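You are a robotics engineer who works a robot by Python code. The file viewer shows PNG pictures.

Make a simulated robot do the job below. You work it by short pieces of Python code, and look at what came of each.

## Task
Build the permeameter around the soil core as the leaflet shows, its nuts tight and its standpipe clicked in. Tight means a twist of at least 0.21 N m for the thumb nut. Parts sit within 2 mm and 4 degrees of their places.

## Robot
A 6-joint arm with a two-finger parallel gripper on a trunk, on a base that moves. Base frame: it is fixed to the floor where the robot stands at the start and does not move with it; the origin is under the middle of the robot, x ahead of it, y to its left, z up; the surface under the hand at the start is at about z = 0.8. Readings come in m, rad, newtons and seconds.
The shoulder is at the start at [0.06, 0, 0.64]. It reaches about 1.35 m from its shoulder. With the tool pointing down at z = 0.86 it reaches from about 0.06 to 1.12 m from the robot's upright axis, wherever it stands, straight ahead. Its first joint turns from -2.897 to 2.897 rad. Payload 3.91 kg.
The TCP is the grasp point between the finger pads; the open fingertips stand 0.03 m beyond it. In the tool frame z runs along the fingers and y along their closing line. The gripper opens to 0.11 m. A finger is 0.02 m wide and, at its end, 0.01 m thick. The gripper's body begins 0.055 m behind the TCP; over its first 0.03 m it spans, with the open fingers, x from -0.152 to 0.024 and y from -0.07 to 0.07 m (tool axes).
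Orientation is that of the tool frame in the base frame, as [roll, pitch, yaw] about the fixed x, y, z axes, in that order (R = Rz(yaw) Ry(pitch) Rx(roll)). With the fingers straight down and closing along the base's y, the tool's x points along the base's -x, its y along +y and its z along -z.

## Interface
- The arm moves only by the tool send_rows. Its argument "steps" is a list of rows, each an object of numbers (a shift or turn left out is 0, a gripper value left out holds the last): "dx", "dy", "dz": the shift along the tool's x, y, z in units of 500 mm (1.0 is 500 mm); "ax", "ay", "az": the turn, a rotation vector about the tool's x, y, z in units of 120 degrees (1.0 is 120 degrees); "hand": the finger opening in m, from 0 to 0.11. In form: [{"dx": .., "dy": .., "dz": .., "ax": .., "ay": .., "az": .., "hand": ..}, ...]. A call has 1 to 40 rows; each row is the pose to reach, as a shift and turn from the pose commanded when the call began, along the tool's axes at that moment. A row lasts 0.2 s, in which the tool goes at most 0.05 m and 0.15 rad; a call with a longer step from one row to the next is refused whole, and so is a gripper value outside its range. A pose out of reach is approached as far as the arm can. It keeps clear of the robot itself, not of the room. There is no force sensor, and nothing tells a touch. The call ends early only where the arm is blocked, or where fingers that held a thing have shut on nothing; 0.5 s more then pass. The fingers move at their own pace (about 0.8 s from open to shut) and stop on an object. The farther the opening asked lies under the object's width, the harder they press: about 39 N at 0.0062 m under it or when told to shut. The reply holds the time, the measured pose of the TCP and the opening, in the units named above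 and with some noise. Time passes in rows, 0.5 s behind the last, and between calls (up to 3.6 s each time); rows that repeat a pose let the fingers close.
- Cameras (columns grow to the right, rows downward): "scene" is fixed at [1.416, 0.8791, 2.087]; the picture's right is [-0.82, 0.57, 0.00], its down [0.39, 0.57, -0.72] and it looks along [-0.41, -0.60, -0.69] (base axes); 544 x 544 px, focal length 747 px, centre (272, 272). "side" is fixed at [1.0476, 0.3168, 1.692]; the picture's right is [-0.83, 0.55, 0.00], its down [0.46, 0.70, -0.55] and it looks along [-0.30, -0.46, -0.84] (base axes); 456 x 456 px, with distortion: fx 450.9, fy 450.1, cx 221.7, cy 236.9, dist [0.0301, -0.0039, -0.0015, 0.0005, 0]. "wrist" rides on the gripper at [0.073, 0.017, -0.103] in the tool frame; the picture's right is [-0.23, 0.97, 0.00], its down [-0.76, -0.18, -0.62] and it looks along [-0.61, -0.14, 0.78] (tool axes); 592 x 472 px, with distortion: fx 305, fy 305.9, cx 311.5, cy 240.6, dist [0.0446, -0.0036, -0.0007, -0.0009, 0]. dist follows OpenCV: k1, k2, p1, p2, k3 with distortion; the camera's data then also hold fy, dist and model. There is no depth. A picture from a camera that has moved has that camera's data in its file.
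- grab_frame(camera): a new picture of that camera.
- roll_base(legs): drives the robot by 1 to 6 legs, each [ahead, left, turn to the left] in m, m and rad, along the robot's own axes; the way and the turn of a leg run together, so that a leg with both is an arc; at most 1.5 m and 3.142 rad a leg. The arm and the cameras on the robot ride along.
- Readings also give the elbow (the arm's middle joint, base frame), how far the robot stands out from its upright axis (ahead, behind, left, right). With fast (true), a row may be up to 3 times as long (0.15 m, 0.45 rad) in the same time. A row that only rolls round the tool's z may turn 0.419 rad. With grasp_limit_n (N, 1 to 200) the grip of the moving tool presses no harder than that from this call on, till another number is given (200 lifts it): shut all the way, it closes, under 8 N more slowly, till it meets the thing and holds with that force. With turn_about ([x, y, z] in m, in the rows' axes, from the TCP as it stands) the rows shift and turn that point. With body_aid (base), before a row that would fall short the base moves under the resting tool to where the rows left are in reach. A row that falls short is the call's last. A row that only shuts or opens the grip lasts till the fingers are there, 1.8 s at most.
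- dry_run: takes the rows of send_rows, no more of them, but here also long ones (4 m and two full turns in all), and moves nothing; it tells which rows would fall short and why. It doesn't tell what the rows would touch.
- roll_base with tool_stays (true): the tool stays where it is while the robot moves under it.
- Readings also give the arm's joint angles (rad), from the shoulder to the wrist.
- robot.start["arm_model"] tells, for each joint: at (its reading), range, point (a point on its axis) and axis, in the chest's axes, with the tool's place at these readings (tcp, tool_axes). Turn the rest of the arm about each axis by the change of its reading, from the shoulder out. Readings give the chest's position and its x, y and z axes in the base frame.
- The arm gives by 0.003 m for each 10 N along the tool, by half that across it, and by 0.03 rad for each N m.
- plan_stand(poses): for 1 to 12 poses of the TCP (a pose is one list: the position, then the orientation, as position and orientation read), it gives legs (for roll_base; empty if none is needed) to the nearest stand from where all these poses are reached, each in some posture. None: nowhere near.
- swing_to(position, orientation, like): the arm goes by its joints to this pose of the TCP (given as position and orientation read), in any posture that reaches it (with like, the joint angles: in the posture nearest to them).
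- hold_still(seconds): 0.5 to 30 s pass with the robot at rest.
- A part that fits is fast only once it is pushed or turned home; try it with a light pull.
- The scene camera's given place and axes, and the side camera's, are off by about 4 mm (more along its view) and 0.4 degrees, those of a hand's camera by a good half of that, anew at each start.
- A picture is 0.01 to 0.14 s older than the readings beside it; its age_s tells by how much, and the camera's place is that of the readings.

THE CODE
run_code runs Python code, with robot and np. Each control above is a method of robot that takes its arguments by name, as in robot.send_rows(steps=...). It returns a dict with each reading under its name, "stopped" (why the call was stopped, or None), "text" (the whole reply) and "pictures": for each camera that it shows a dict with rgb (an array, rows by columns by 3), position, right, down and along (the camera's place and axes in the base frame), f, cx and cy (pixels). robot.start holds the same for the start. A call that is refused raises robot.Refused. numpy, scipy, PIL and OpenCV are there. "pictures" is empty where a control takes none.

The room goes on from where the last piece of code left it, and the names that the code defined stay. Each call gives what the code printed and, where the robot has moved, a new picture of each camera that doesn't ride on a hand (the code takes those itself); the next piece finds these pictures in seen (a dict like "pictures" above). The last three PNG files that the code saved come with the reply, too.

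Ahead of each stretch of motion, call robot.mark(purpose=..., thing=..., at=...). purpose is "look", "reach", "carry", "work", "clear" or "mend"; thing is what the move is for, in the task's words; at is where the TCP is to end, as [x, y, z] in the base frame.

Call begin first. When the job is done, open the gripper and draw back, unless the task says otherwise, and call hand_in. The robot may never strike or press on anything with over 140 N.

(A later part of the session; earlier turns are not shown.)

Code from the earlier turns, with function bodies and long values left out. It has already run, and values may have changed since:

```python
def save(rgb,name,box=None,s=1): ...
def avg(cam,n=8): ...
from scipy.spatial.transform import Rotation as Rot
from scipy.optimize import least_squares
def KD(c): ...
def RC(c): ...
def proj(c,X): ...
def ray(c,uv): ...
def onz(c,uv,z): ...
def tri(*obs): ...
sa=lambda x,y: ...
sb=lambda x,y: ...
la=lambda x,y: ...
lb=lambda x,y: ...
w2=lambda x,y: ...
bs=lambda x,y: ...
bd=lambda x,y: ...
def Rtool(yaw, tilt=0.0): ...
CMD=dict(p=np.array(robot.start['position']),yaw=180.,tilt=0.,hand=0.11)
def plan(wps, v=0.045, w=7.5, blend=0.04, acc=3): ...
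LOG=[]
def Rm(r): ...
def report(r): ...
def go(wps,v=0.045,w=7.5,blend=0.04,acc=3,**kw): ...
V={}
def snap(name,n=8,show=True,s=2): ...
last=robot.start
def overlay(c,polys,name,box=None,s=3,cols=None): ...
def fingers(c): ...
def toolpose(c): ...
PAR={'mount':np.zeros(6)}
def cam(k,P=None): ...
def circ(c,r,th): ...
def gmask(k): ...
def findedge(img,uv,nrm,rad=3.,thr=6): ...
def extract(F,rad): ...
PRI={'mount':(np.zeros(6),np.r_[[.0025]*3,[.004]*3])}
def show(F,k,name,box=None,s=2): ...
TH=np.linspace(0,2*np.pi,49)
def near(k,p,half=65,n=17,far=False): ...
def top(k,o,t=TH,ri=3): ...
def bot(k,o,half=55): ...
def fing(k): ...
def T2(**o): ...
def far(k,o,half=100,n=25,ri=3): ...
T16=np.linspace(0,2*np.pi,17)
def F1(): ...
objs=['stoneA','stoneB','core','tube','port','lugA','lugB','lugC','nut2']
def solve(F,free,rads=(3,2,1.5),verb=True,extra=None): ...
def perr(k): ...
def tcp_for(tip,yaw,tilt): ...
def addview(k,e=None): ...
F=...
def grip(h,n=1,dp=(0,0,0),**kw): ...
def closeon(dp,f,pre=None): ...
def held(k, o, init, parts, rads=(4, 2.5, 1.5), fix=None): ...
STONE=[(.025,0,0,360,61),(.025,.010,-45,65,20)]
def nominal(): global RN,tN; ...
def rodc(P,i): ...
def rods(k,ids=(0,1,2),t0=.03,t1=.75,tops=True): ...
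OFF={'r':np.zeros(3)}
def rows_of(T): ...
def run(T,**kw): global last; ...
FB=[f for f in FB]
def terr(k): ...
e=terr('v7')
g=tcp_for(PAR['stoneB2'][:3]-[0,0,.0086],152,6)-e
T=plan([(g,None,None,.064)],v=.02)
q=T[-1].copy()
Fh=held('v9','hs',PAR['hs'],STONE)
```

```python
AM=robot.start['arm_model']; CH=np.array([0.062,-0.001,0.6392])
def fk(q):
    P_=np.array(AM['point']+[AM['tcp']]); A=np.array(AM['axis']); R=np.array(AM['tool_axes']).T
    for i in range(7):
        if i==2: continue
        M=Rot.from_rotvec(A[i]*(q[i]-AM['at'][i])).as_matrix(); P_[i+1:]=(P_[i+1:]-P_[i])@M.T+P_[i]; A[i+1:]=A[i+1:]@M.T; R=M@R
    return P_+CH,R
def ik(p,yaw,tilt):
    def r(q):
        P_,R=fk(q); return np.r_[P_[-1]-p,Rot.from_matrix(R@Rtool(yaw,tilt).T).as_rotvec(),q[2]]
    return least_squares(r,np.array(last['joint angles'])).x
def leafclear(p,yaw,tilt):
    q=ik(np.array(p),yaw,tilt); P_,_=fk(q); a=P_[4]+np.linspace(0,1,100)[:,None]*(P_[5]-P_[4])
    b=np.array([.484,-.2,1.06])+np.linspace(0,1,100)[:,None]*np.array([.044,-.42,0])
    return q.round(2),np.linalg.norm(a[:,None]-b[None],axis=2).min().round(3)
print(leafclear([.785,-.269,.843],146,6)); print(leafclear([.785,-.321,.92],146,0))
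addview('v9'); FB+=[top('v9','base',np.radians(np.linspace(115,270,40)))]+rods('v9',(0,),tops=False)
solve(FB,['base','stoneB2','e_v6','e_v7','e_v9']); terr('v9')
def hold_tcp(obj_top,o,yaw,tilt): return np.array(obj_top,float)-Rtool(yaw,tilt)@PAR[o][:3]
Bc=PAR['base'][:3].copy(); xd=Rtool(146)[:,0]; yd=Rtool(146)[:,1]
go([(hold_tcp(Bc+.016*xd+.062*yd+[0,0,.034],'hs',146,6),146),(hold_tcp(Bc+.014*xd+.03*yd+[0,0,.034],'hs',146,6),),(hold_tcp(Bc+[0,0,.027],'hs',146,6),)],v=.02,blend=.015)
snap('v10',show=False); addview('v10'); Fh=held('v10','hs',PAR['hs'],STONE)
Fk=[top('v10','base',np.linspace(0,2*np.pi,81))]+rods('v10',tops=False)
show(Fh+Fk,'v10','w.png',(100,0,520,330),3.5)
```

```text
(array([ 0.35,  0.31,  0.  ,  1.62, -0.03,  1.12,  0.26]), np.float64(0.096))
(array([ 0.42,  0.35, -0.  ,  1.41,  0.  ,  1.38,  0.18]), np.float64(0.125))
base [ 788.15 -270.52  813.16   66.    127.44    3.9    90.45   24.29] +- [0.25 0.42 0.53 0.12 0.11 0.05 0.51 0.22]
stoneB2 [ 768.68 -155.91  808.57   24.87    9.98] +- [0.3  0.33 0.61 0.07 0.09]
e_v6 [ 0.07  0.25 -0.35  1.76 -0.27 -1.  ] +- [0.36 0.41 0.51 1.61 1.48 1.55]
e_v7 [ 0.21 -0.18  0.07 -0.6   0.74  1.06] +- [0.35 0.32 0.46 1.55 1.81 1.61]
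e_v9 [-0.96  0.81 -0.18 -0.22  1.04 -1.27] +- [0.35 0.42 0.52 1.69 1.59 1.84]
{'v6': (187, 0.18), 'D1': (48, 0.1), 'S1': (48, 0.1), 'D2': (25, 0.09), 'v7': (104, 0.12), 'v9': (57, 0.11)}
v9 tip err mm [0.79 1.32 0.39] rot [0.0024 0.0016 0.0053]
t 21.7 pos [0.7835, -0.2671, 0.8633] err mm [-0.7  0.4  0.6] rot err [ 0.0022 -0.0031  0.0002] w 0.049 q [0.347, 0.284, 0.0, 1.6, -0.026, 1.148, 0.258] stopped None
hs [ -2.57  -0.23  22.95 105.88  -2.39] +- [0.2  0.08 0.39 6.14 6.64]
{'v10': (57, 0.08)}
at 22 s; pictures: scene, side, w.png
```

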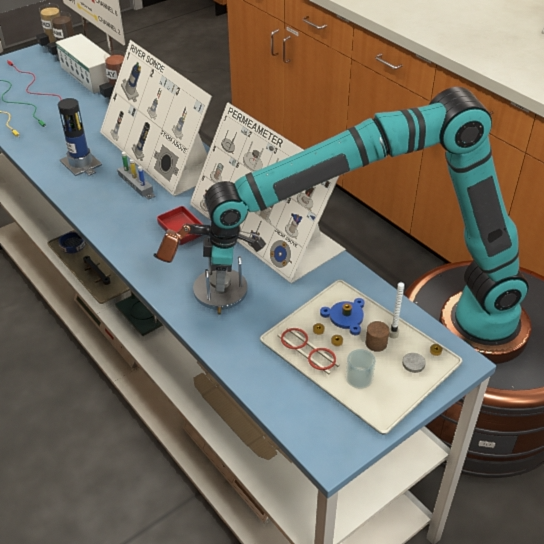

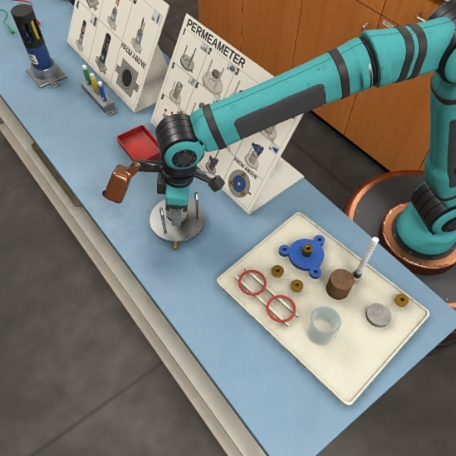

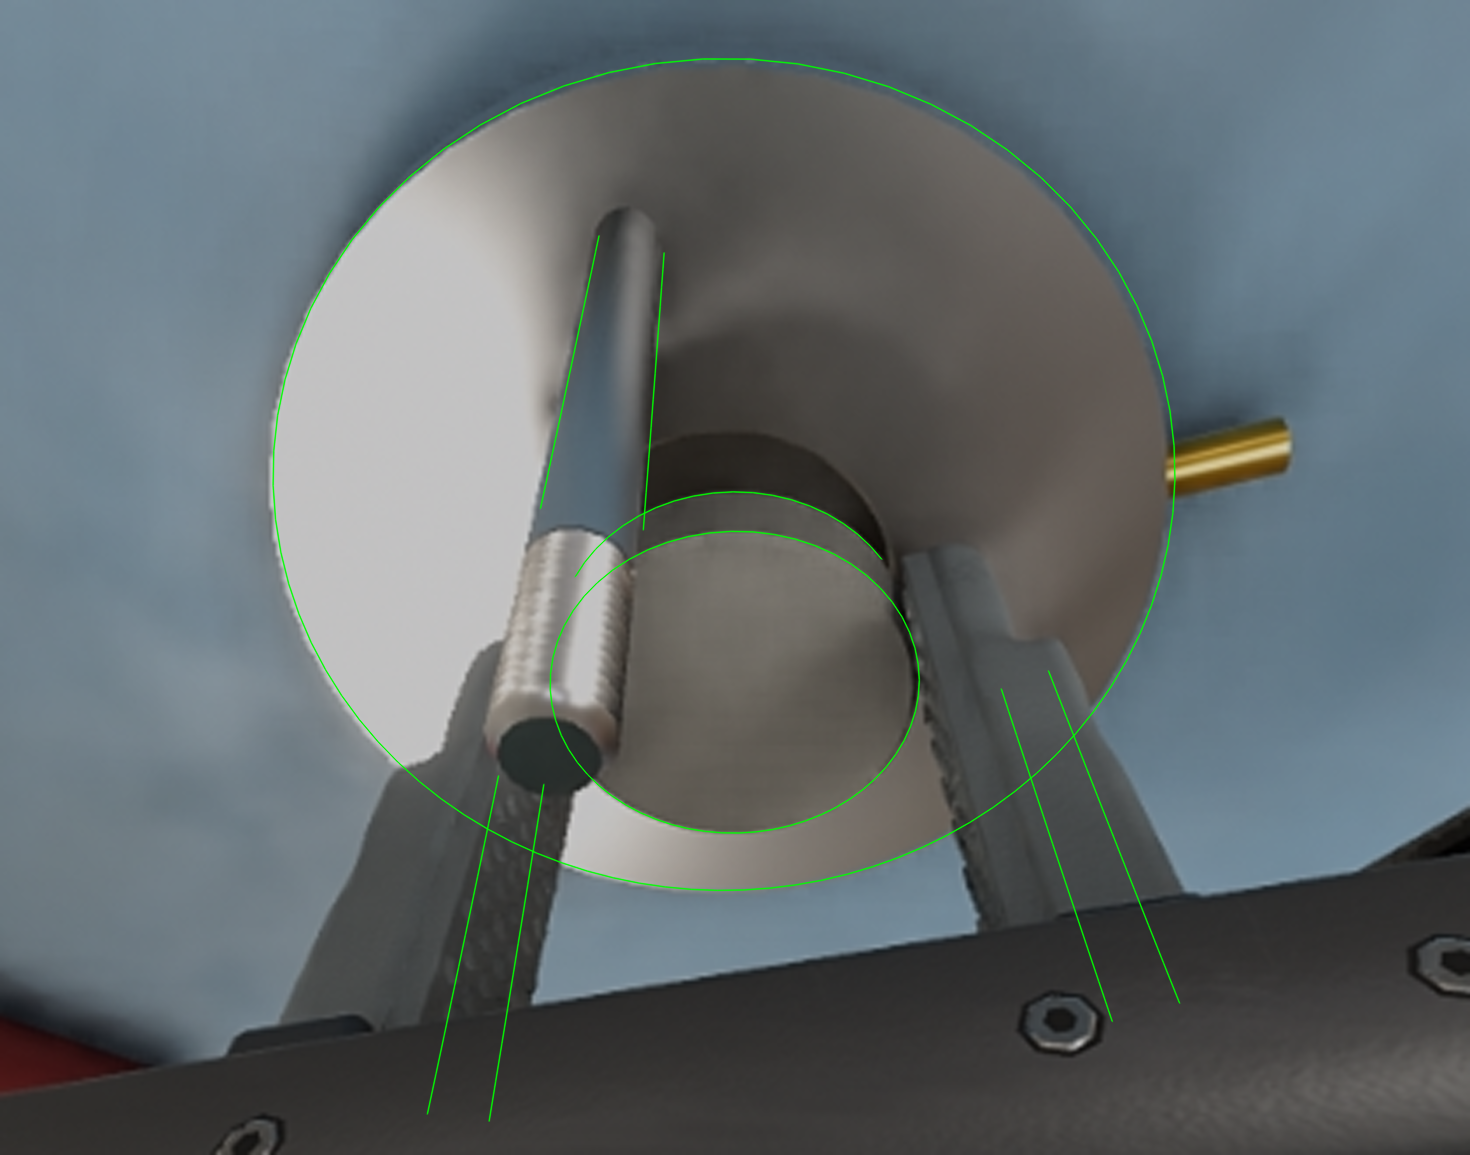

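```python
PAR['base'][6]=.094; PAR['base'][7]=.026; PRI['base']=(PAR['base'].copy(),.02); PAR['rt']=np.array([.003])
def rodtop(k,i,t=np.linspace(0,2*np.pi,25)): return (k,lambda P,c,t:circ(rodc(P,i)+[0,0,P['base'][6]],P['rt'][0],t),t,False)
TB=np.linspace(0,2*np.pi,81)
FB=[top('v6','base',TB),top('D1','base'),top('S1','base'),top('v6','stoneB2'),far('D2','stoneB2',80),rodtop('v6',1,near('v6',rodc(PAR,1),70,7,True)),rodtop('v6',2,near('v6',rodc(PAR,2),70,7,True))]+rods('v6',tops=False)
FB+=[top('v7','stoneB2'),bot('v7','stoneB2'),top('v7','base',TB)]+rods('v7',(0,),tops=False)+[top('v9','base',np.radians(np.linspace(115,270,40)))]+rods('v9',(0,),tops=False)
Fk=[top('v10','base',TB)]+rods('v10',(0,),tops=False)
solve(Fk,['e_v10'])
Fk+=[rodtop('v10',0),top('v10','base',np.radians(np.linspace(70,155,15)),7)]
solve(FB+Fk,['base','rt','stoneB2','e_v6','e_v7','e_v9','e_v10'],(5,3,2,1.5)); FB+=Fk
terr('v10')
def heldw(k,o,dz=0):
    c=cam(k); R=Rot.from_rotvec([PAR[o][4],PAR[o][3],0]).as_matrix(); return c['tp']+c['tR']@(PAR[o][:3]+R[:,2]*dz),c['tR']@R[:,2]
p,a=heldw('v10','hs',.01); print('stone bottom - base',((p-PAR['base'][:3])*1e3).round(2),a)
show(Fh+Fk,'v10','w.png',(150,0,500,280),4)
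```

```text
e_v10 [-0.01  0.89  0.18  0.81 -0.79 -0.03] +- [0.07 0.09 0.12 1.51 1.26 1.56]
{'v10': (87, 0.15)}
base [ 788.11 -270.63  813.06   65.99  127.39    3.92   96.16   25.92] +- [0.22 0.34 0.42 0.1  0.09 0.04 0.27 0.11]
rt [2.98] +- [0.03]
stoneB2 [ 768.63 -156.04  808.46   24.86    9.98] +- [0.28 0.3  0.56 0.07 0.09]
e_v6 [ 0.13  0.2  -0.77  1.11  0.02 -1.32] +- [0.34 0.37 0.43 1.51 1.42 1.44]
e_v7 [ 0.16 -0.32 -0.05 -0.63  0.8   1.25] +- [0.32 0.29 0.42 1.54 1.81 1.57]
e_v9 [-0.98  0.83 -0.16 -0.16  1.1  -1.33] +- [0.31 0.41 0.51 1.67 1.56 1.83]
e_v10 [0.04 0.73 0.16 1.46 0.56 0.13] +- [0.26 0.31 0.36 1.24 0.92 1.68]
{'v6': (168, 0.14), 'D1': (48, 0.09), 'S1': (48, 0.1), 'D2': (25, 0.12), 'v7': (104, 0.12), 'v9': (57, 0.11), 'v10': (126, 0.18)}
v10 tip err mm [ 0.22  1.07 -0.39] rot [ 0.0014 -0.0023 -0.0009]
stone bottom - base [ 0.28  1.22 16.68] [ 0.0026  0.004  -1.    ]
at 22 s; pictures: w.png
```

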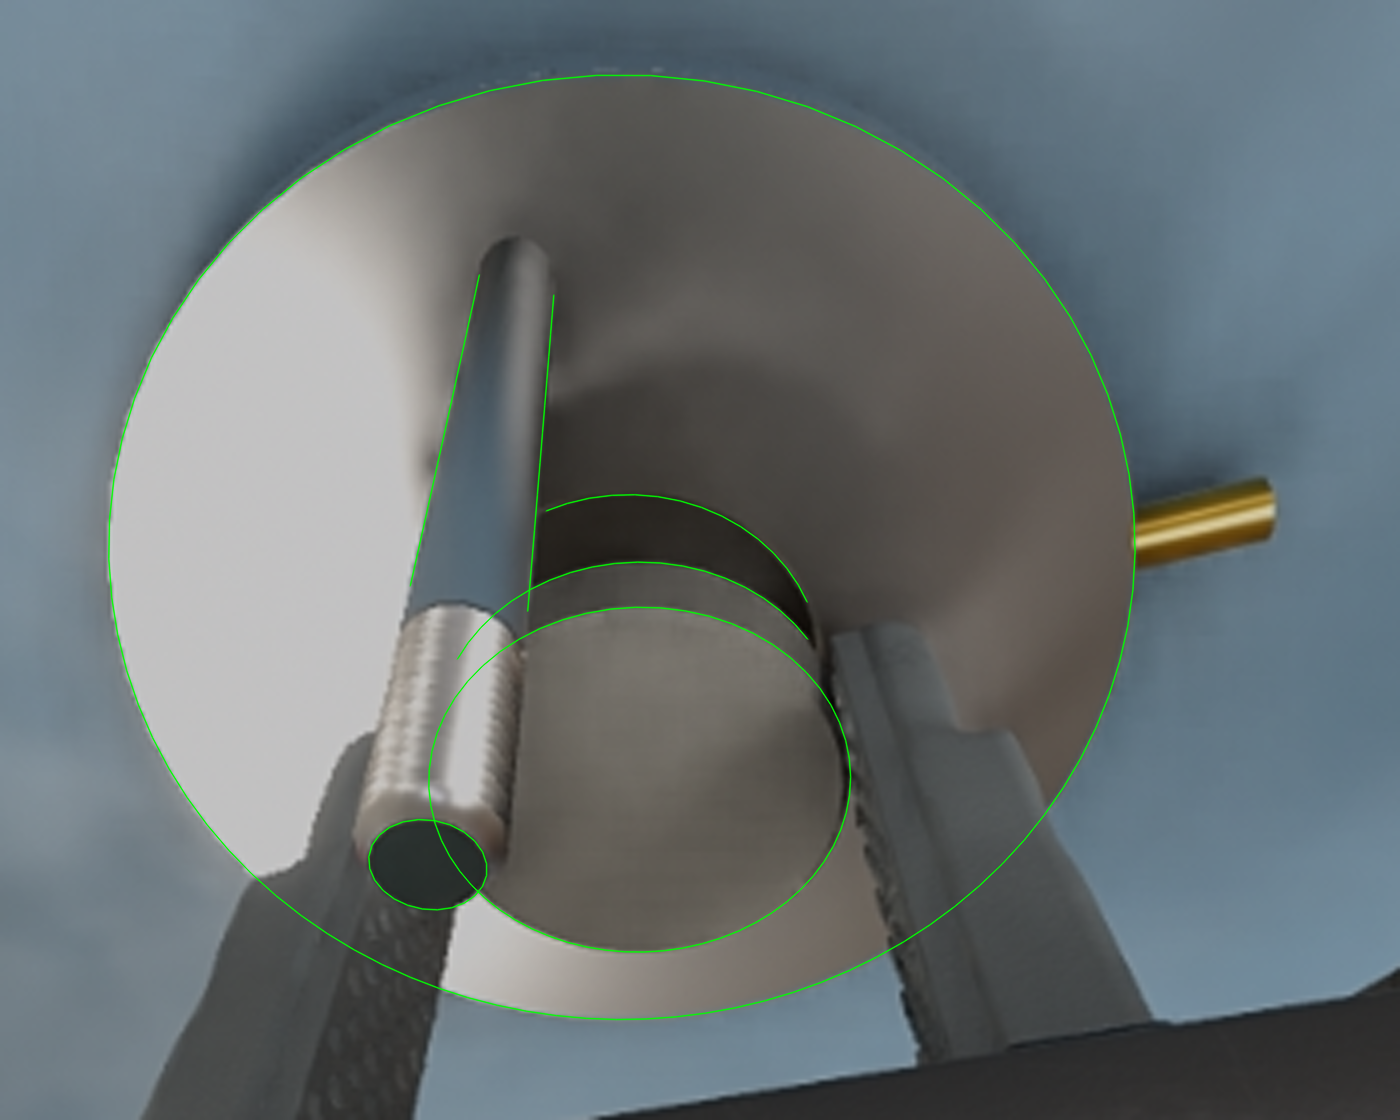

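```python
p0=CMD['p'].copy()
go([(p0+[-.0003,-.0012,-.008],),(p0+[-.0003,-.0012,-.0178],)],v=.008,blend=.003,acc=2)
def locate(k,extraF=(),rod=True,arc=None,verb=True):
    addview(k); Fk=[top(k,'base',TB if arc is None else np.radians(np.linspace(*arc,50)))]+(rods(k,(0,),tops=False) if rod else [])+list(extraF)
    solve(Fk,['e_'+k],(5,3,2,1.5),verb); terr(k); return Fk
snap('v11',show=False); Fk=locate('v11'); Fh=held('v11','hs',PAR['hs'],STONE)
p,a=heldw('v11','hs',.01); print('stone bottom - base',((p-PAR['base'][:3])*1e3).round(2),a)
show(Fh+Fk,'v11','w.png',(130,0,520,330),3.5)
```

```text
t 22.9 pos [0.7846, -0.2678, 0.8474] err mm [0.7 0.9 2.5] rot err [-0.0023 -0.0024 -0.0002] w 0.049 q [0.347, 0.293, 0.0, 1.62, -0.028, 1.121, 0.258] stopped None
e_v11 [-0.17  1.22 -0.73 -0.16  1.36 -1.02] +- [0.06 0.07 0.12 1.47 1.24 1.48]
{'v11': (81, 0.19)}
v11 tip err mm [0.86 1.07 1.49] rot [-0.0025 -0.0033 -0.0012]
hs [ -2.51  -0.23  22.81 107.62  -1.97] +- [0.26 0.09 0.49 7.07 7.17]
{'v11': (53, 0.11)}
stone bottom - base [0.54 0.07 0.89] [ 0.002   0.0008 -1.    ]
at 23 s; pictures: scene, side, w.png
```

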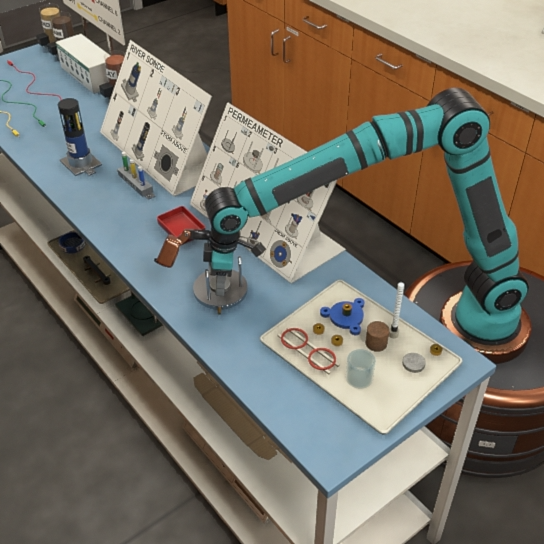

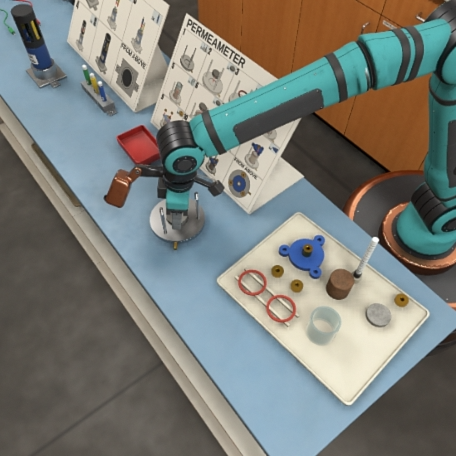

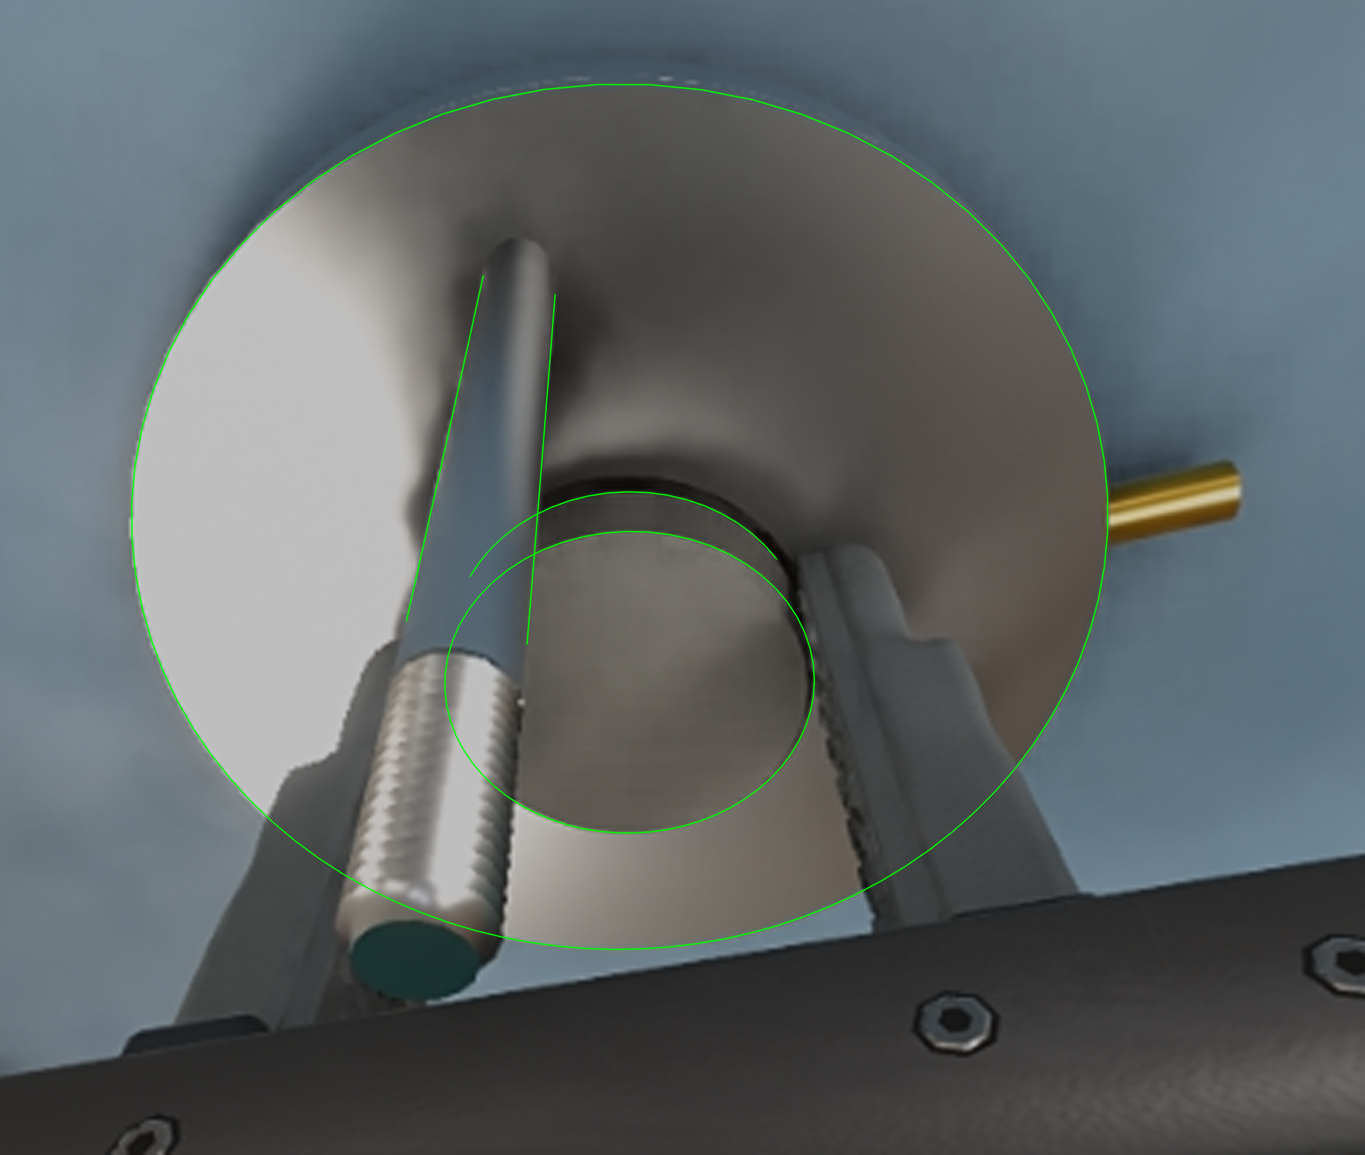

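```python
go([(CMD['p']+[-.0004,0,-.002],)],acc=1)
snap('v12',show=False); Fk=locate('v12'); Fh=held('v12','hs',PAR['hs'],STONE)
p,a=heldw('v12','hs',.01); print('stone bottom - base',((p-PAR['base'][:3])*1e3).round(2),a)
show(Fh+Fk,'v12','w.png',(130,0,520,330),3)
```

```text
t 23.3 pos [0.7846, -0.2678, 0.8474] err mm [1.1 0.9 4.5] rot err [-0.0023 -0.0024 -0.0002] w 0.049 q [0.347, 0.293, 0.0, 1.62, -0.028, 1.121, 0.258] stopped None
e_v12 [-0.18  1.23 -0.72 -0.19  1.25 -1.25] +- [0.06 0.07 0.12 1.46 1.24 1.48]
{'v12': (80, 0.19)}
v12 tip err mm [1.26 1.09 3.5 ] rot [-0.0024 -0.0034 -0.0014]
hs [ -2.54  -0.23  22.87 106.73  -1.92] +- [0.25 0.09 0.49 7.07 7.11]
{'v12': (53, 0.1)}
stone bottom - base [0.58 0.07 0.85] [ 0.0028  0.0003 -1.    ]
at 23 s; pictures: scene, side, w.png
```

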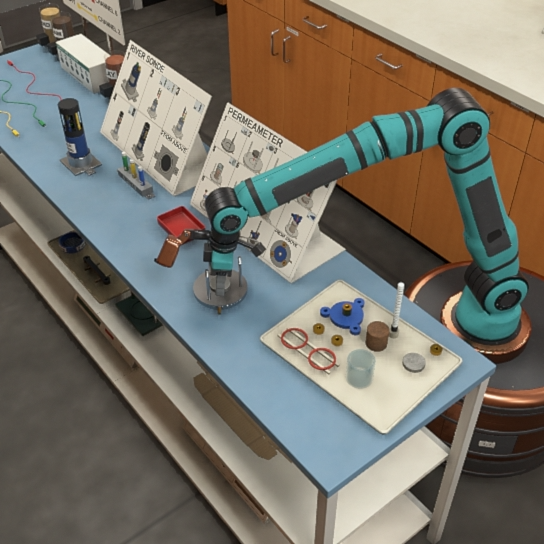

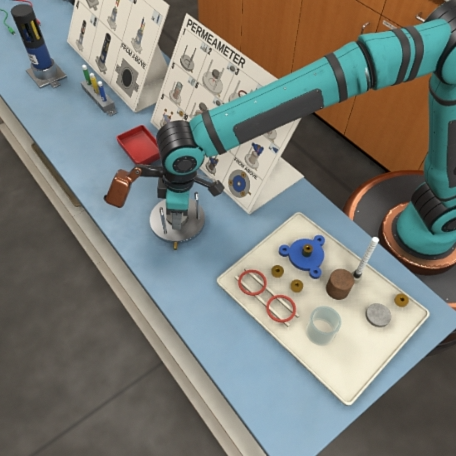

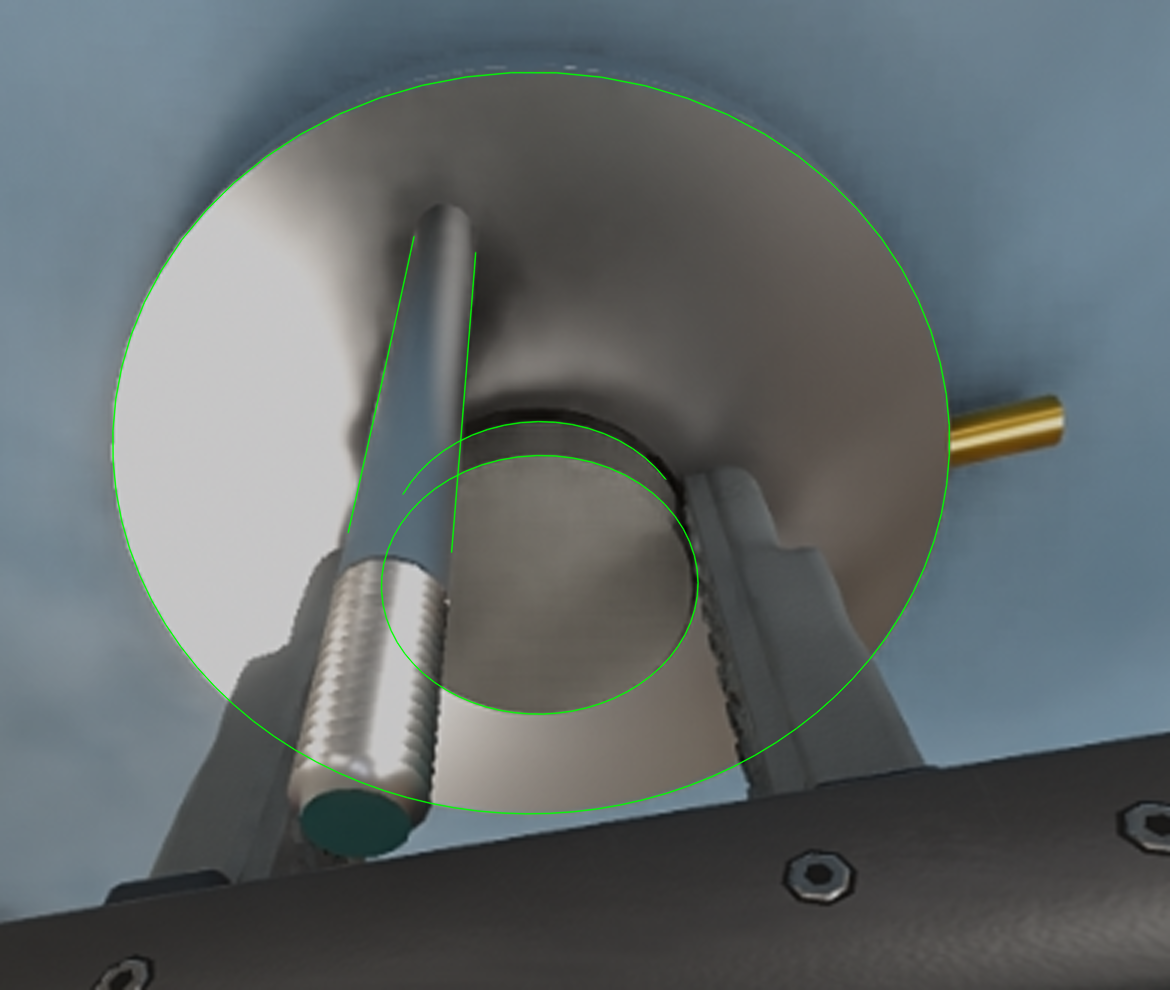

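```python
snap('v13',show=False); Fk=locate('v13'); Fh=held('v13','hs',PAR['hs'],STONE)
p,a=heldw('v13','hs',.01); print('stone bottom - base',((p-PAR['base'][:3])*1e3).round(2),a, V['v13']['position'],V['v12']['position'])
D=avg('side',8); V['D3']=dict(D,name='side'); show(rods('D3',t1=1.04),'D3','a.png',(125,140,235,255),10)
S=avg('scene',8); V['S3']=dict(S,name='scene'); show(rods('S3',t1=1.04),'S3','b.png',(165,205,275,320),10)
```

```text
e_v13 [-0.18  1.23 -0.71 -0.22  1.27 -1.11] +- [0.06 0.07 0.12 1.46 1.23 1.48]
{'v13': (80, 0.19)}
v13 tip err mm [1.26 1.1  3.5 ] rot [-0.0025 -0.0034 -0.0012]
hs [ -2.5   -0.23  22.8  107.82  -1.93] +- [0.26 0.09 0.5  7.09 7.14]
{'v13': (53, 0.1)}
stone bottom - base [0.53 0.09 0.92] [ 0.0019  0.0009 -1.    ] [ 0.7243 -0.2069  0.9415] [ 0.7243 -0.2069  0.9415]
at 23 s; pictures: a.png, b.png
```

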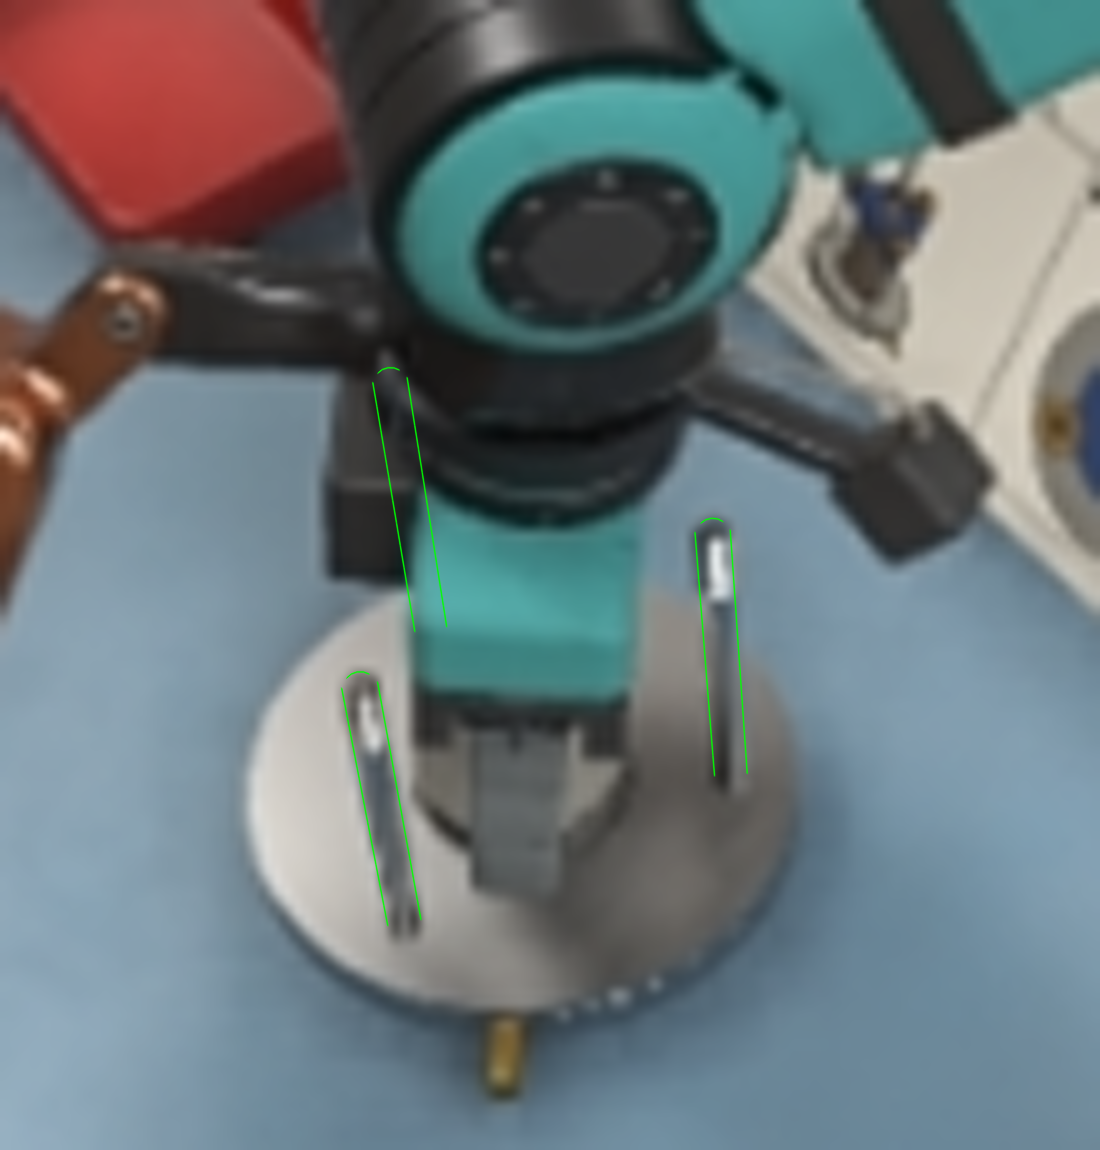

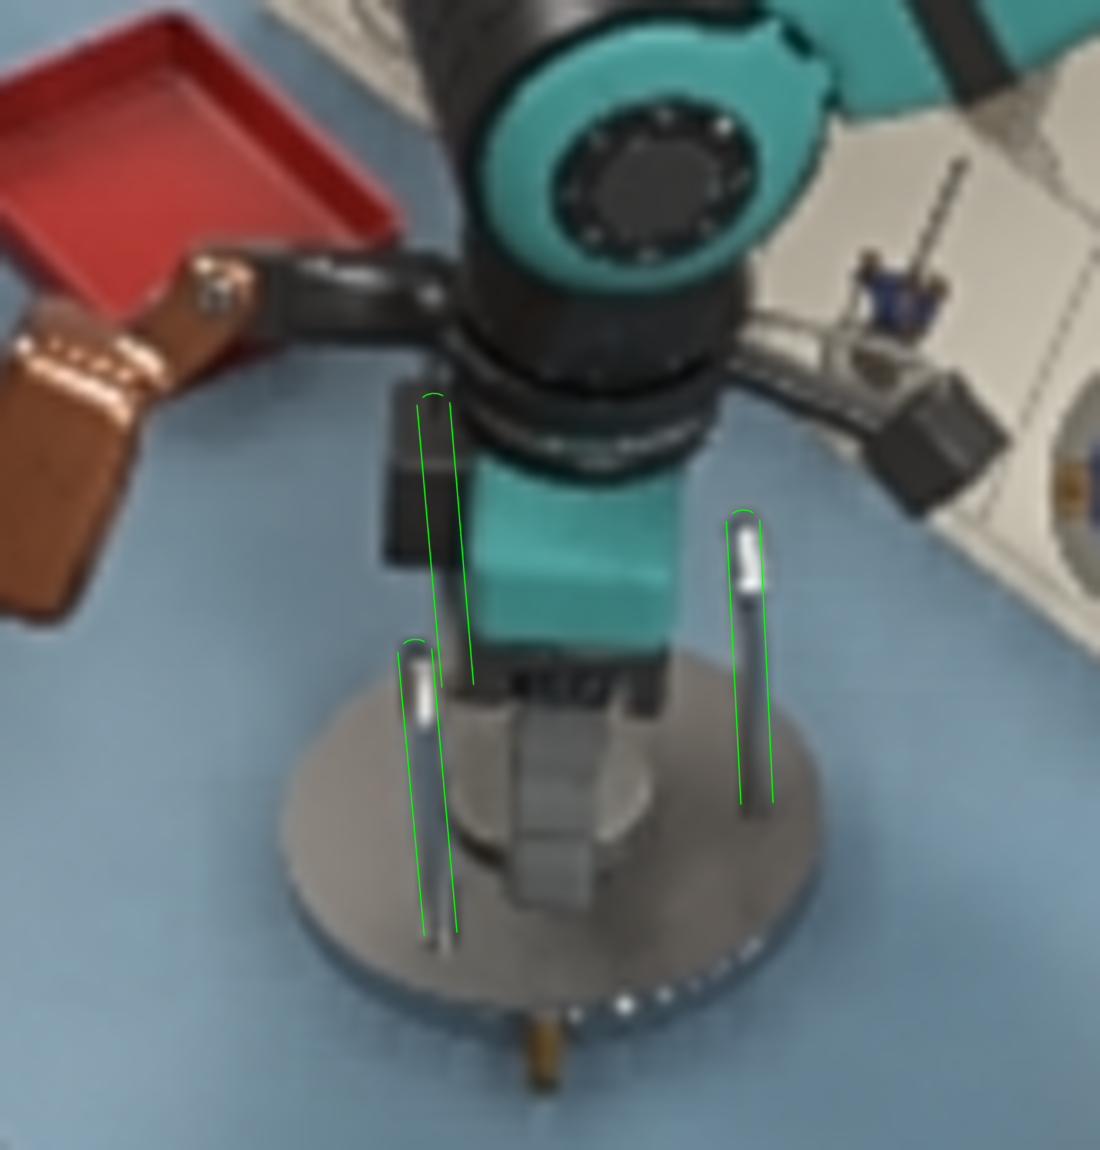

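```python
robot.mark(purpose='clear',thing='lower porous stone',at=(CMD['p']+[0,0,.11]).tolist())
grip(.064)
snap('v14',show=False); Fk=locate('v14')
PAR['st1']=np.r_[PAR['base'][:2],PAR['base'][2]+.007,.025,.01]; PRI['st1']=(PAR['st1'].copy(),np.array([.01,.01,.01,.00005,.0001]))
Fs=[top('v14','st1',np.radians(np.linspace(-95,160,45)))]
solve(Fs,['st1'],(6,3,2,1.5)); print((PAR['st1'][:3]-PAR['base'][:3])*1e3)
show(Fs+Fk,'v14','w.png',(130,0,520,330),3)
```

```text
t 23.9 pos [0.7847, -0.2674, 0.8474] err mm [1.2 1.3 4.5] rot err [-0.0023 -0.0024 -0.0002] w 0.0636 q [0.347, 0.295, 0.0, 1.618, -0.03, 1.121, 0.258] stopped None
e_v14 [-0.07  1.5  -0.68 -0.07  0.48 -1.24] +- [0.05 0.06 0.11 1.45 1.13 1.49]
{'v14': (86, 0.16)}
v14 tip err mm [1.46 1.66 3.47] rot [-0.0023 -0.0032 -0.0014]
st1 [ 788.73 -270.6   820.77   25.     10.  ] +- [0.22 0.17 0.36 0.05 0.1 ]
{'v14': (45, 0.1)}
[0.612  0.0318 7.7044]
at 24 s; pictures: scene, side, w.png
```

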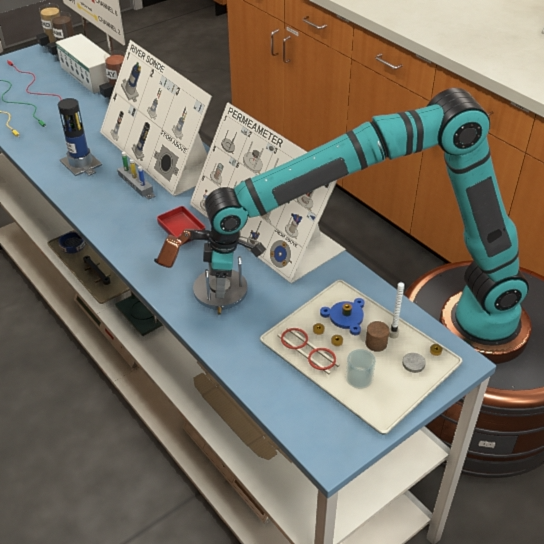

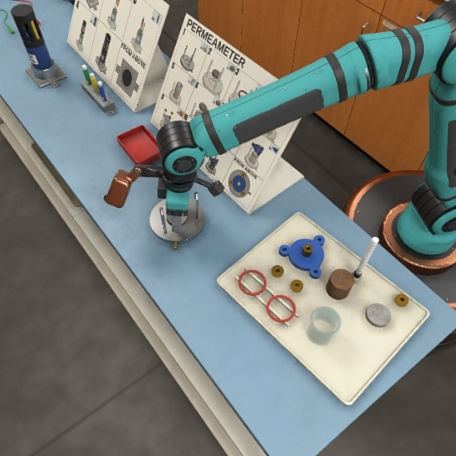

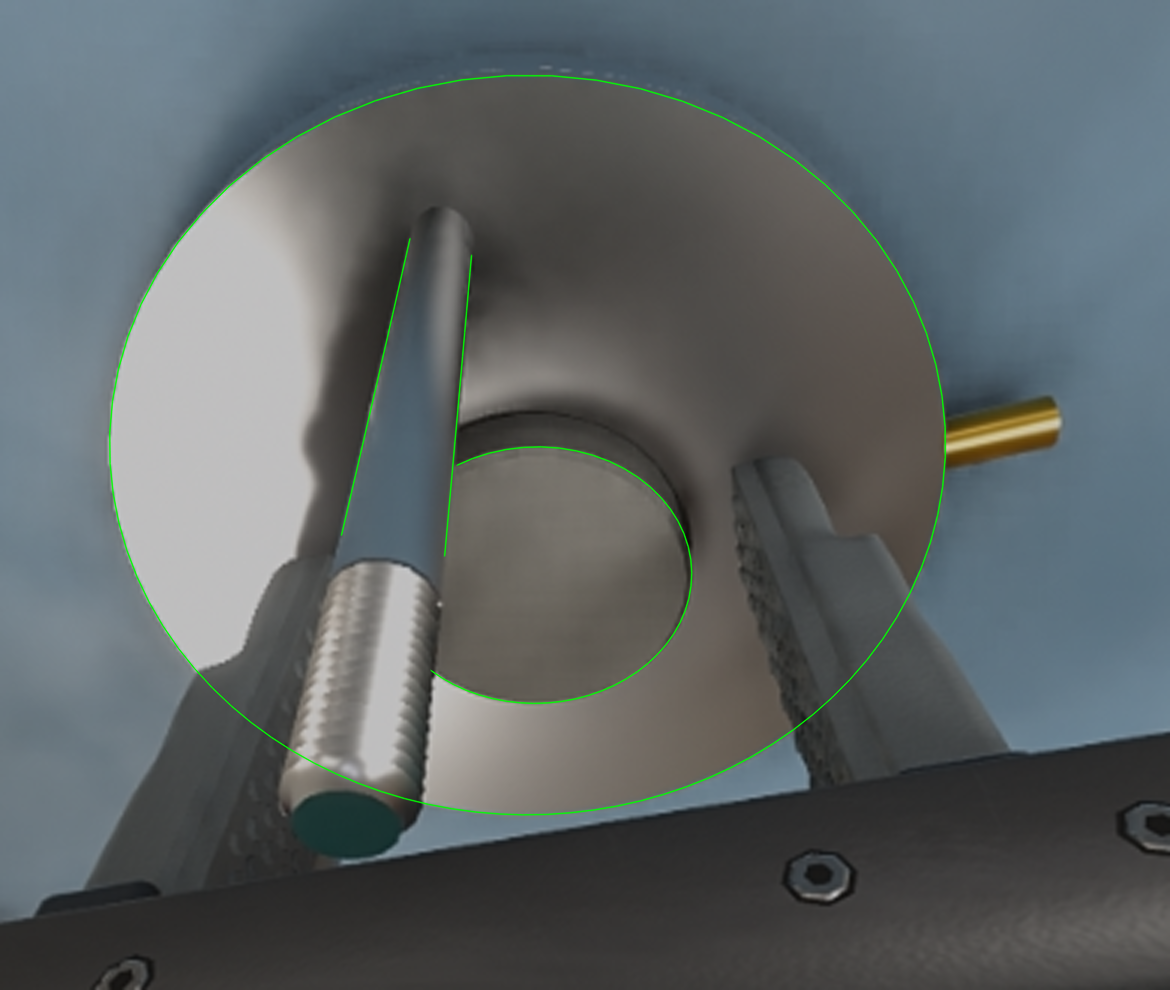

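```python
def torus(k,o,t=TH,sides=(-1,1)):
    out=[]
    for sg in sides:
        def fn(P,c,t,sg=sg):
            C=circ(P[o],P[o][3],t); Tn=np.c_[-np.sin(t),np.cos(t),0*t]; n=np.cross(Tn,c['position']-C); return C+sg*P[o][4]*n/np.linalg.norm(n,axis=1,keepdims=True)
        out.append((k,fn,t,True))
    return out
PAR['ring1']=np.r_[T2(v1=(664,414),v2=(492,511)),.028,.0025]; PAR['ring2']=np.r_[onz(cam('v2'),w2(574,436),PAR['ring1'][2])[0],.028,.0025]
PAR['nut1']=np.r_[onz(cam('v1'),w2(635,342),.817)[0],.0138,.013,.0043]
FR=sum([torus(k,o) for k in('v1','v2') for o in('ring1','ring2')],[])
solve(FR,['ring1','ring2'],(1.5,1.2,1.2)); print(PAR['nut1'])
p0=CMD['p'].copy()
g=tcp_for(PAR['ring1'][:3],128,6)
T=plan([(p0+[0,0,.135],),(g+[0,0,.115],128,6,.076),(g+[0,0,.03],)],v=.045,blend=.03)
i=int(np.argmax(T[:,2]>p0[2]+.10))+1
print(T[:i+2])
robot.mark(purpose='reach',thing='lower O-ring',at=g.tolist())
run(T)
snap('v15',show=False); addview('v15')
show(torus('v15','ring1')+[top('v15','nut1')],'v15','w.png',(0,0,592,330),2.5)
```

```text
ring1 [739.28 -30.19 812.34  28.41   3.  ] +- [0.26 0.2  0.34 0.08 0.07]
ring2 [724.69  53.53 812.42  28.4    3.04] +- [0.23 0.16 0.36 0.07 0.06]
{'v1': (162, 0.12), 'v2': (167, 0.12)}
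[ 0.6767 -0.0216  0.817   0.0138  0.013   0.0043]
[[  0.7835  -0.2687   0.8577 146.       6.       0.064 ]
 [  0.7835  -0.2687   0.8872 146.       6.       0.064 ]
 [  0.7835  -0.2687   0.9316 146.       6.       0.064 ]
 [  0.7814  -0.258    0.9722 145.1943   6.       0.0645]
 [  0.7732  -0.215    0.9733 141.9887   6.       0.0667]
 [  0.7649  -0.1716   0.9695 138.7468   6.       0.0688]]
t 26.9 pos [0.7385, -0.0252, 0.8743] err mm [1.1 2.5 2.1] rot err [-0.0039 -0.0036  0.003 ] w 0.075 q [0.012, 0.141, 0.0, 1.772, -0.093, 1.157, 0.927] stopped None
at 27 s; pictures: scene, side, w.png
```

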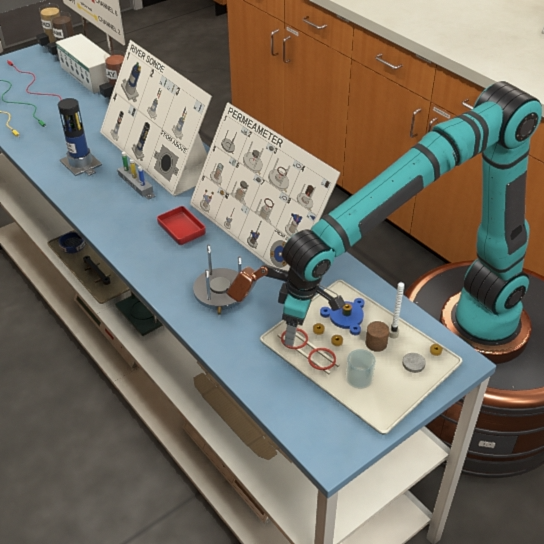

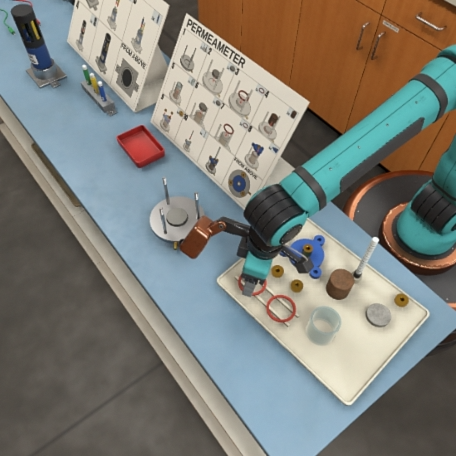

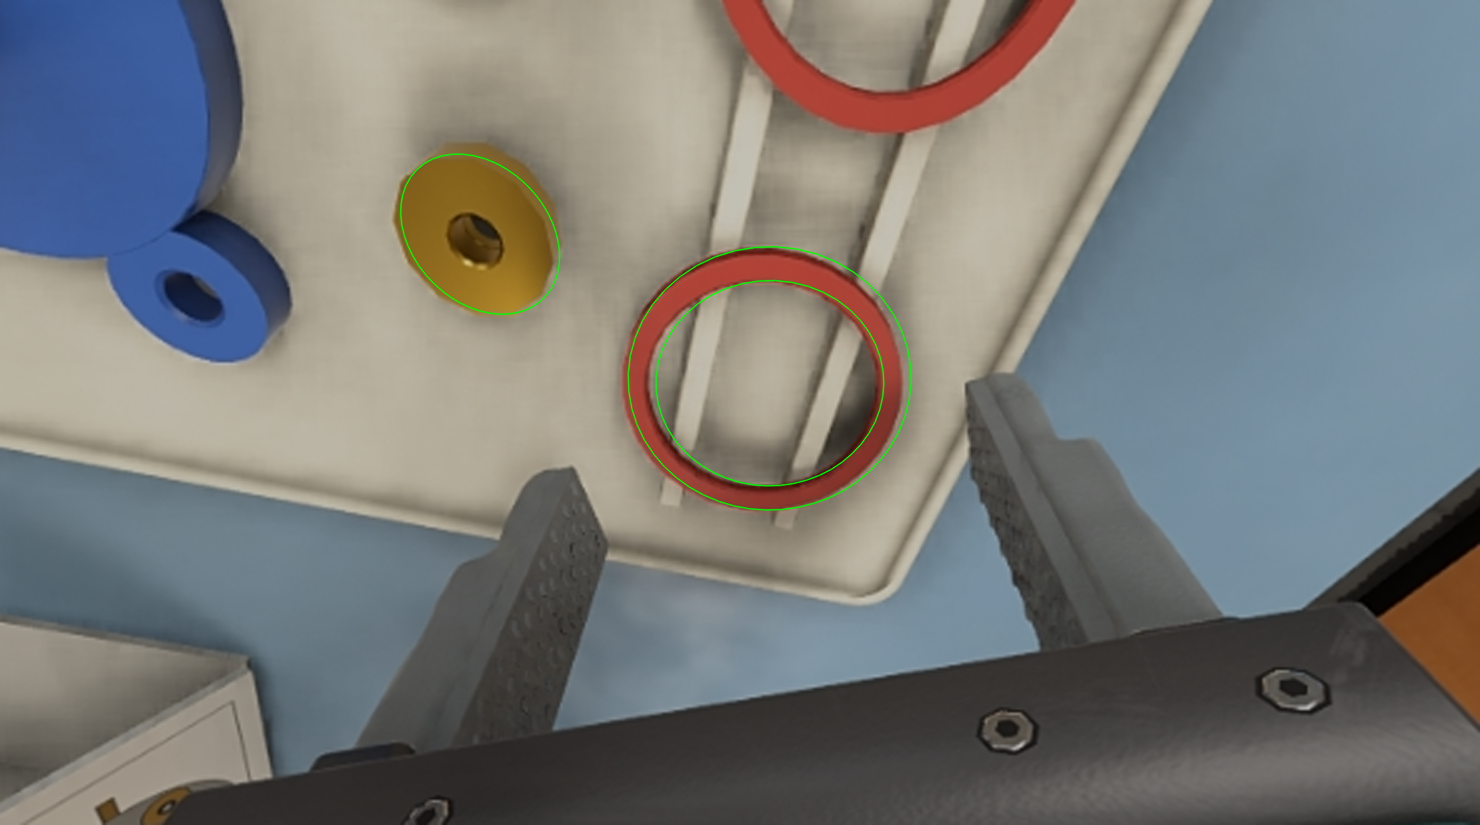

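```python
def gasket(k,o):
    return [far(k,o,75,15),bot(k,o,70),top(k,o,near(k,PAR[o],75,15),5),(k,lambda P,c,t:circ(P[o][:3]-[0,0,P[o][4]],P[o][5],t),near(k,PAR[o],70,15,True),True)]
for o in('ring1','ring2'): PAR[o]=np.r_[PAR[o][:2],PAR[o][2]+.0015,.031,.003,.026]; PRI[o]=(PAR[o].copy(),.01)
PAR['fw']=np.array([.0095,.03,0]); PRI['fw']=(np.array([.01,.03,0]),np.array([.001,.002,.002]))
def fing(k,sides=(-1,1),tip=True):
    out=[]; PAR.setdefault('w_'+k,np.array([V[k]['width']])); PRI['w_'+k]=(np.array([V[k]['width']]),.0002)
    for sg in sides:
        def L(a,b,sg=sg):
            a=np.array(a);b=np.array(b)
            def fn(P,c,t):
                X=a+(b-a)*t[:,None]; X=X*[P['fw'][0]/.01,1,1]+[0,(P['w_'+k][0]+P['fw'][2])/2,P['fw'][1]-.03]; X[:,1]*=sg; return c['tp']+X@c['tR'].T
            return fn
        if tip: out+=[(k,L([.008,0,.03],[-.008,0,.03]),np.linspace(0,1,6),False),(k,L([.01,.001,.03],[.01,.003,.03]),np.linspace(0,1,3),False)]
        out+=[(k,L([-.01,0,.027 if tip else .008],[-.01,0,-.02]),np.linspace(0,1,12),False)]
    return out
FF=sum([fing(k) for k in('v0','v1','v2','v3','v7','v15')],[])+fing('v5',tip=False)+fing('v8',tip=False)
F15=gasket('v15','ring1')+[top('v15','lugA',T16,5),far('v15','ring2',60)]
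solve(F15,['e_v15'],(5,3,2))
F15+=[top('v15','nut1',T16,5),top('v1','nut1',T16,5)]
FR=sum([gasket(k,o) for k in('v1','v2') for o in('ring1','ring2')],[])
import time; t0=time.time()
solve(F+FF+F15+FR+FB,['mount','fw']+objs+['ring1','ring2','nut1','base','stoneB2']+['e_v%d'%i for i in(1,2,3,4,6,7,9,10,15)]+['w_v%d'%i for i in(0,1,2,3,5,7,8,15)],(2,1.5)); print(time.time()-t0)
show(F15+FF,'v15','w.png',(100,0,500,280),3.5); terr('v15')
```

```text
e_v15 [1.14 1.04 0.84 0.12 1.06 1.41] +- [0.14 0.15 0.23 1.88 1.66 1.04]
{'v15': (86, 0.35)}
mount [-2.35  0.42 -0.39 -1.01  1.86 -1.55] +- [0.29 0.16 0.65 0.78 1.19 0.94]
fw [ 9.66 31.69  1.18] +- [0.06 0.73 0.28]
stoneA [562.89 178.25 815.12  24.83  10.09] +- [0.46 0.48 0.97 0.09 0.2 ]
stoneB [672.02 217.72 813.7   25.09  10.  ] +- [0.5  0.44 0.95 0.08 0.17]
core [590.86  83.56 852.23  24.85  48.71] +- [0.43 0.5  0.87 0.12 0.32]
tube [685.35 137.18 862.54  30.06  59.84  25.81] +- [0.5  0.45 0.95 0.2  0.73 0.2 ]
port [592.98 -21.53 836.75  11.07  22.     4.89] +- [ 0.46  0.67  0.91  0.1  20.    0.11]
lugA [627.82 -56.75 814.82  13.    11.     5.26] +- [ 0.5   0.75  0.97 20.   20.    0.09]
lugB [544.18 -34.   814.27  13.    11.     5.14] +- [ 0.52  0.76  1.11 20.   20.    0.13]
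lugC [606.34  26.5  814.45  13.    11.     5.42] +- [ 0.48  0.65  1.09 20.   20.    0.11]
nut2 [662.75  30.75 816.38  13.83  13.     4.33] +- [ 0.59  0.6   1.15  0.25 20.    0.17]
ring1 [738.18 -30.23 813.1   31.13   3.03  25.72] +- [0.61 0.7  1.   0.15 0.34 0.13]
ring2 [723.64  53.76 813.47  31.08   3.21  25.81] +- [0.57 0.55 1.03 0.22 0.77 0.25]
nut1 [675.42 -21.17 816.28  13.8   13.     4.47] +- [ 0.53  0.67  1.04 20.   20.    0.09]
base [ 787.89 -270.71  812.81   66.1   127.36    3.94   96.39   25.96] +- [0.24 0.39 0.54 0.1  0.1  0.03 0.29 0.11]
stoneB2 [ 768.43 -155.91  808.31   24.88    9.98] +- [0.3  0.38 0.66 0.07 0.09]
e_v1 [-0.08  0.19  0.59  0.54 -0.45 -0.18] +- [0.51 0.55 0.56 1.33 1.47 1.09]
e_v2 [ 0.25 -0.57 -0.28  1.14  0.18 -1.58] +- [0.42 0.43 0.43 1.35 1.38 1.07]
e_v3 [-0.63  0.88 -0.95 -0.08 -0.43 -0.72] +- [0.41 0.47 0.43 1.38 1.6  1.09]
e_v4 [ 0.02 -0.9   0.3   0.19  0.14  0.72] +- [0.41 0.46 0.46 1.58 1.68 1.25]
e_v6 [ 0.6  -0.3  -0.5   0.51 -0.78 -1.21] +- [0.38 0.42 0.48 1.52 1.48 1.44]
e_v7 [ 0.6  -0.75  0.03 -0.68  0.46  1.24] +- [0.37 0.36 0.47 1.54 1.81 1.57]
e_v9 [-0.61  0.53  0.06 -0.31  0.57 -0.97] +- [0.36 0.46 0.55 1.7  1.6  1.83]
e_v10 [ 0.3   0.08  0.27  1.4  -0.47  0.26] +- [0.33 0.37 0.44 1.29 1.15 1.68]
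e_v15 [0.48 0.37 0.31 0.08 0.19 0.92] +- [0.52 0.52 0.53 1.91 1.79 1.57]
w_v0 [110.06] +- [0.15]
w_v1 [90.01] +- [0.12]
w_v2 [80.21] +- [0.11]
w_v3 [73.01] +- [0.11]
w_v5 [48.44] +- [0.14]
w_v7 [70.82] +- [0.11]
w_v8 [49.07] +- [0.15]
w_v15 [75.2] +- [0.11]
{'v1': (413, 0.13), 'v2': (427, 0.12), 'v3': (264, 0.13), 'v4': (110, 0.12), 'v0': (41, 0.11), 'v7': (147, 0.12), 'v15': (145, 0.13), 'v5': (24, 0.32), 'v8': (23, 0.49), 'v6': (168, 0.14), 'D1': (48, 0.08), 'S1': (48, 0.12), 'D2': (25, 0.15), 'v9': (57, 0.11), 'v10': (125, 0.18)}
65.0988450050354
v15 tip err mm [0.29 1.09 0.33] rot [-0.0038 -0.0029  0.0034]
at 27 s; pictures: w.png
```

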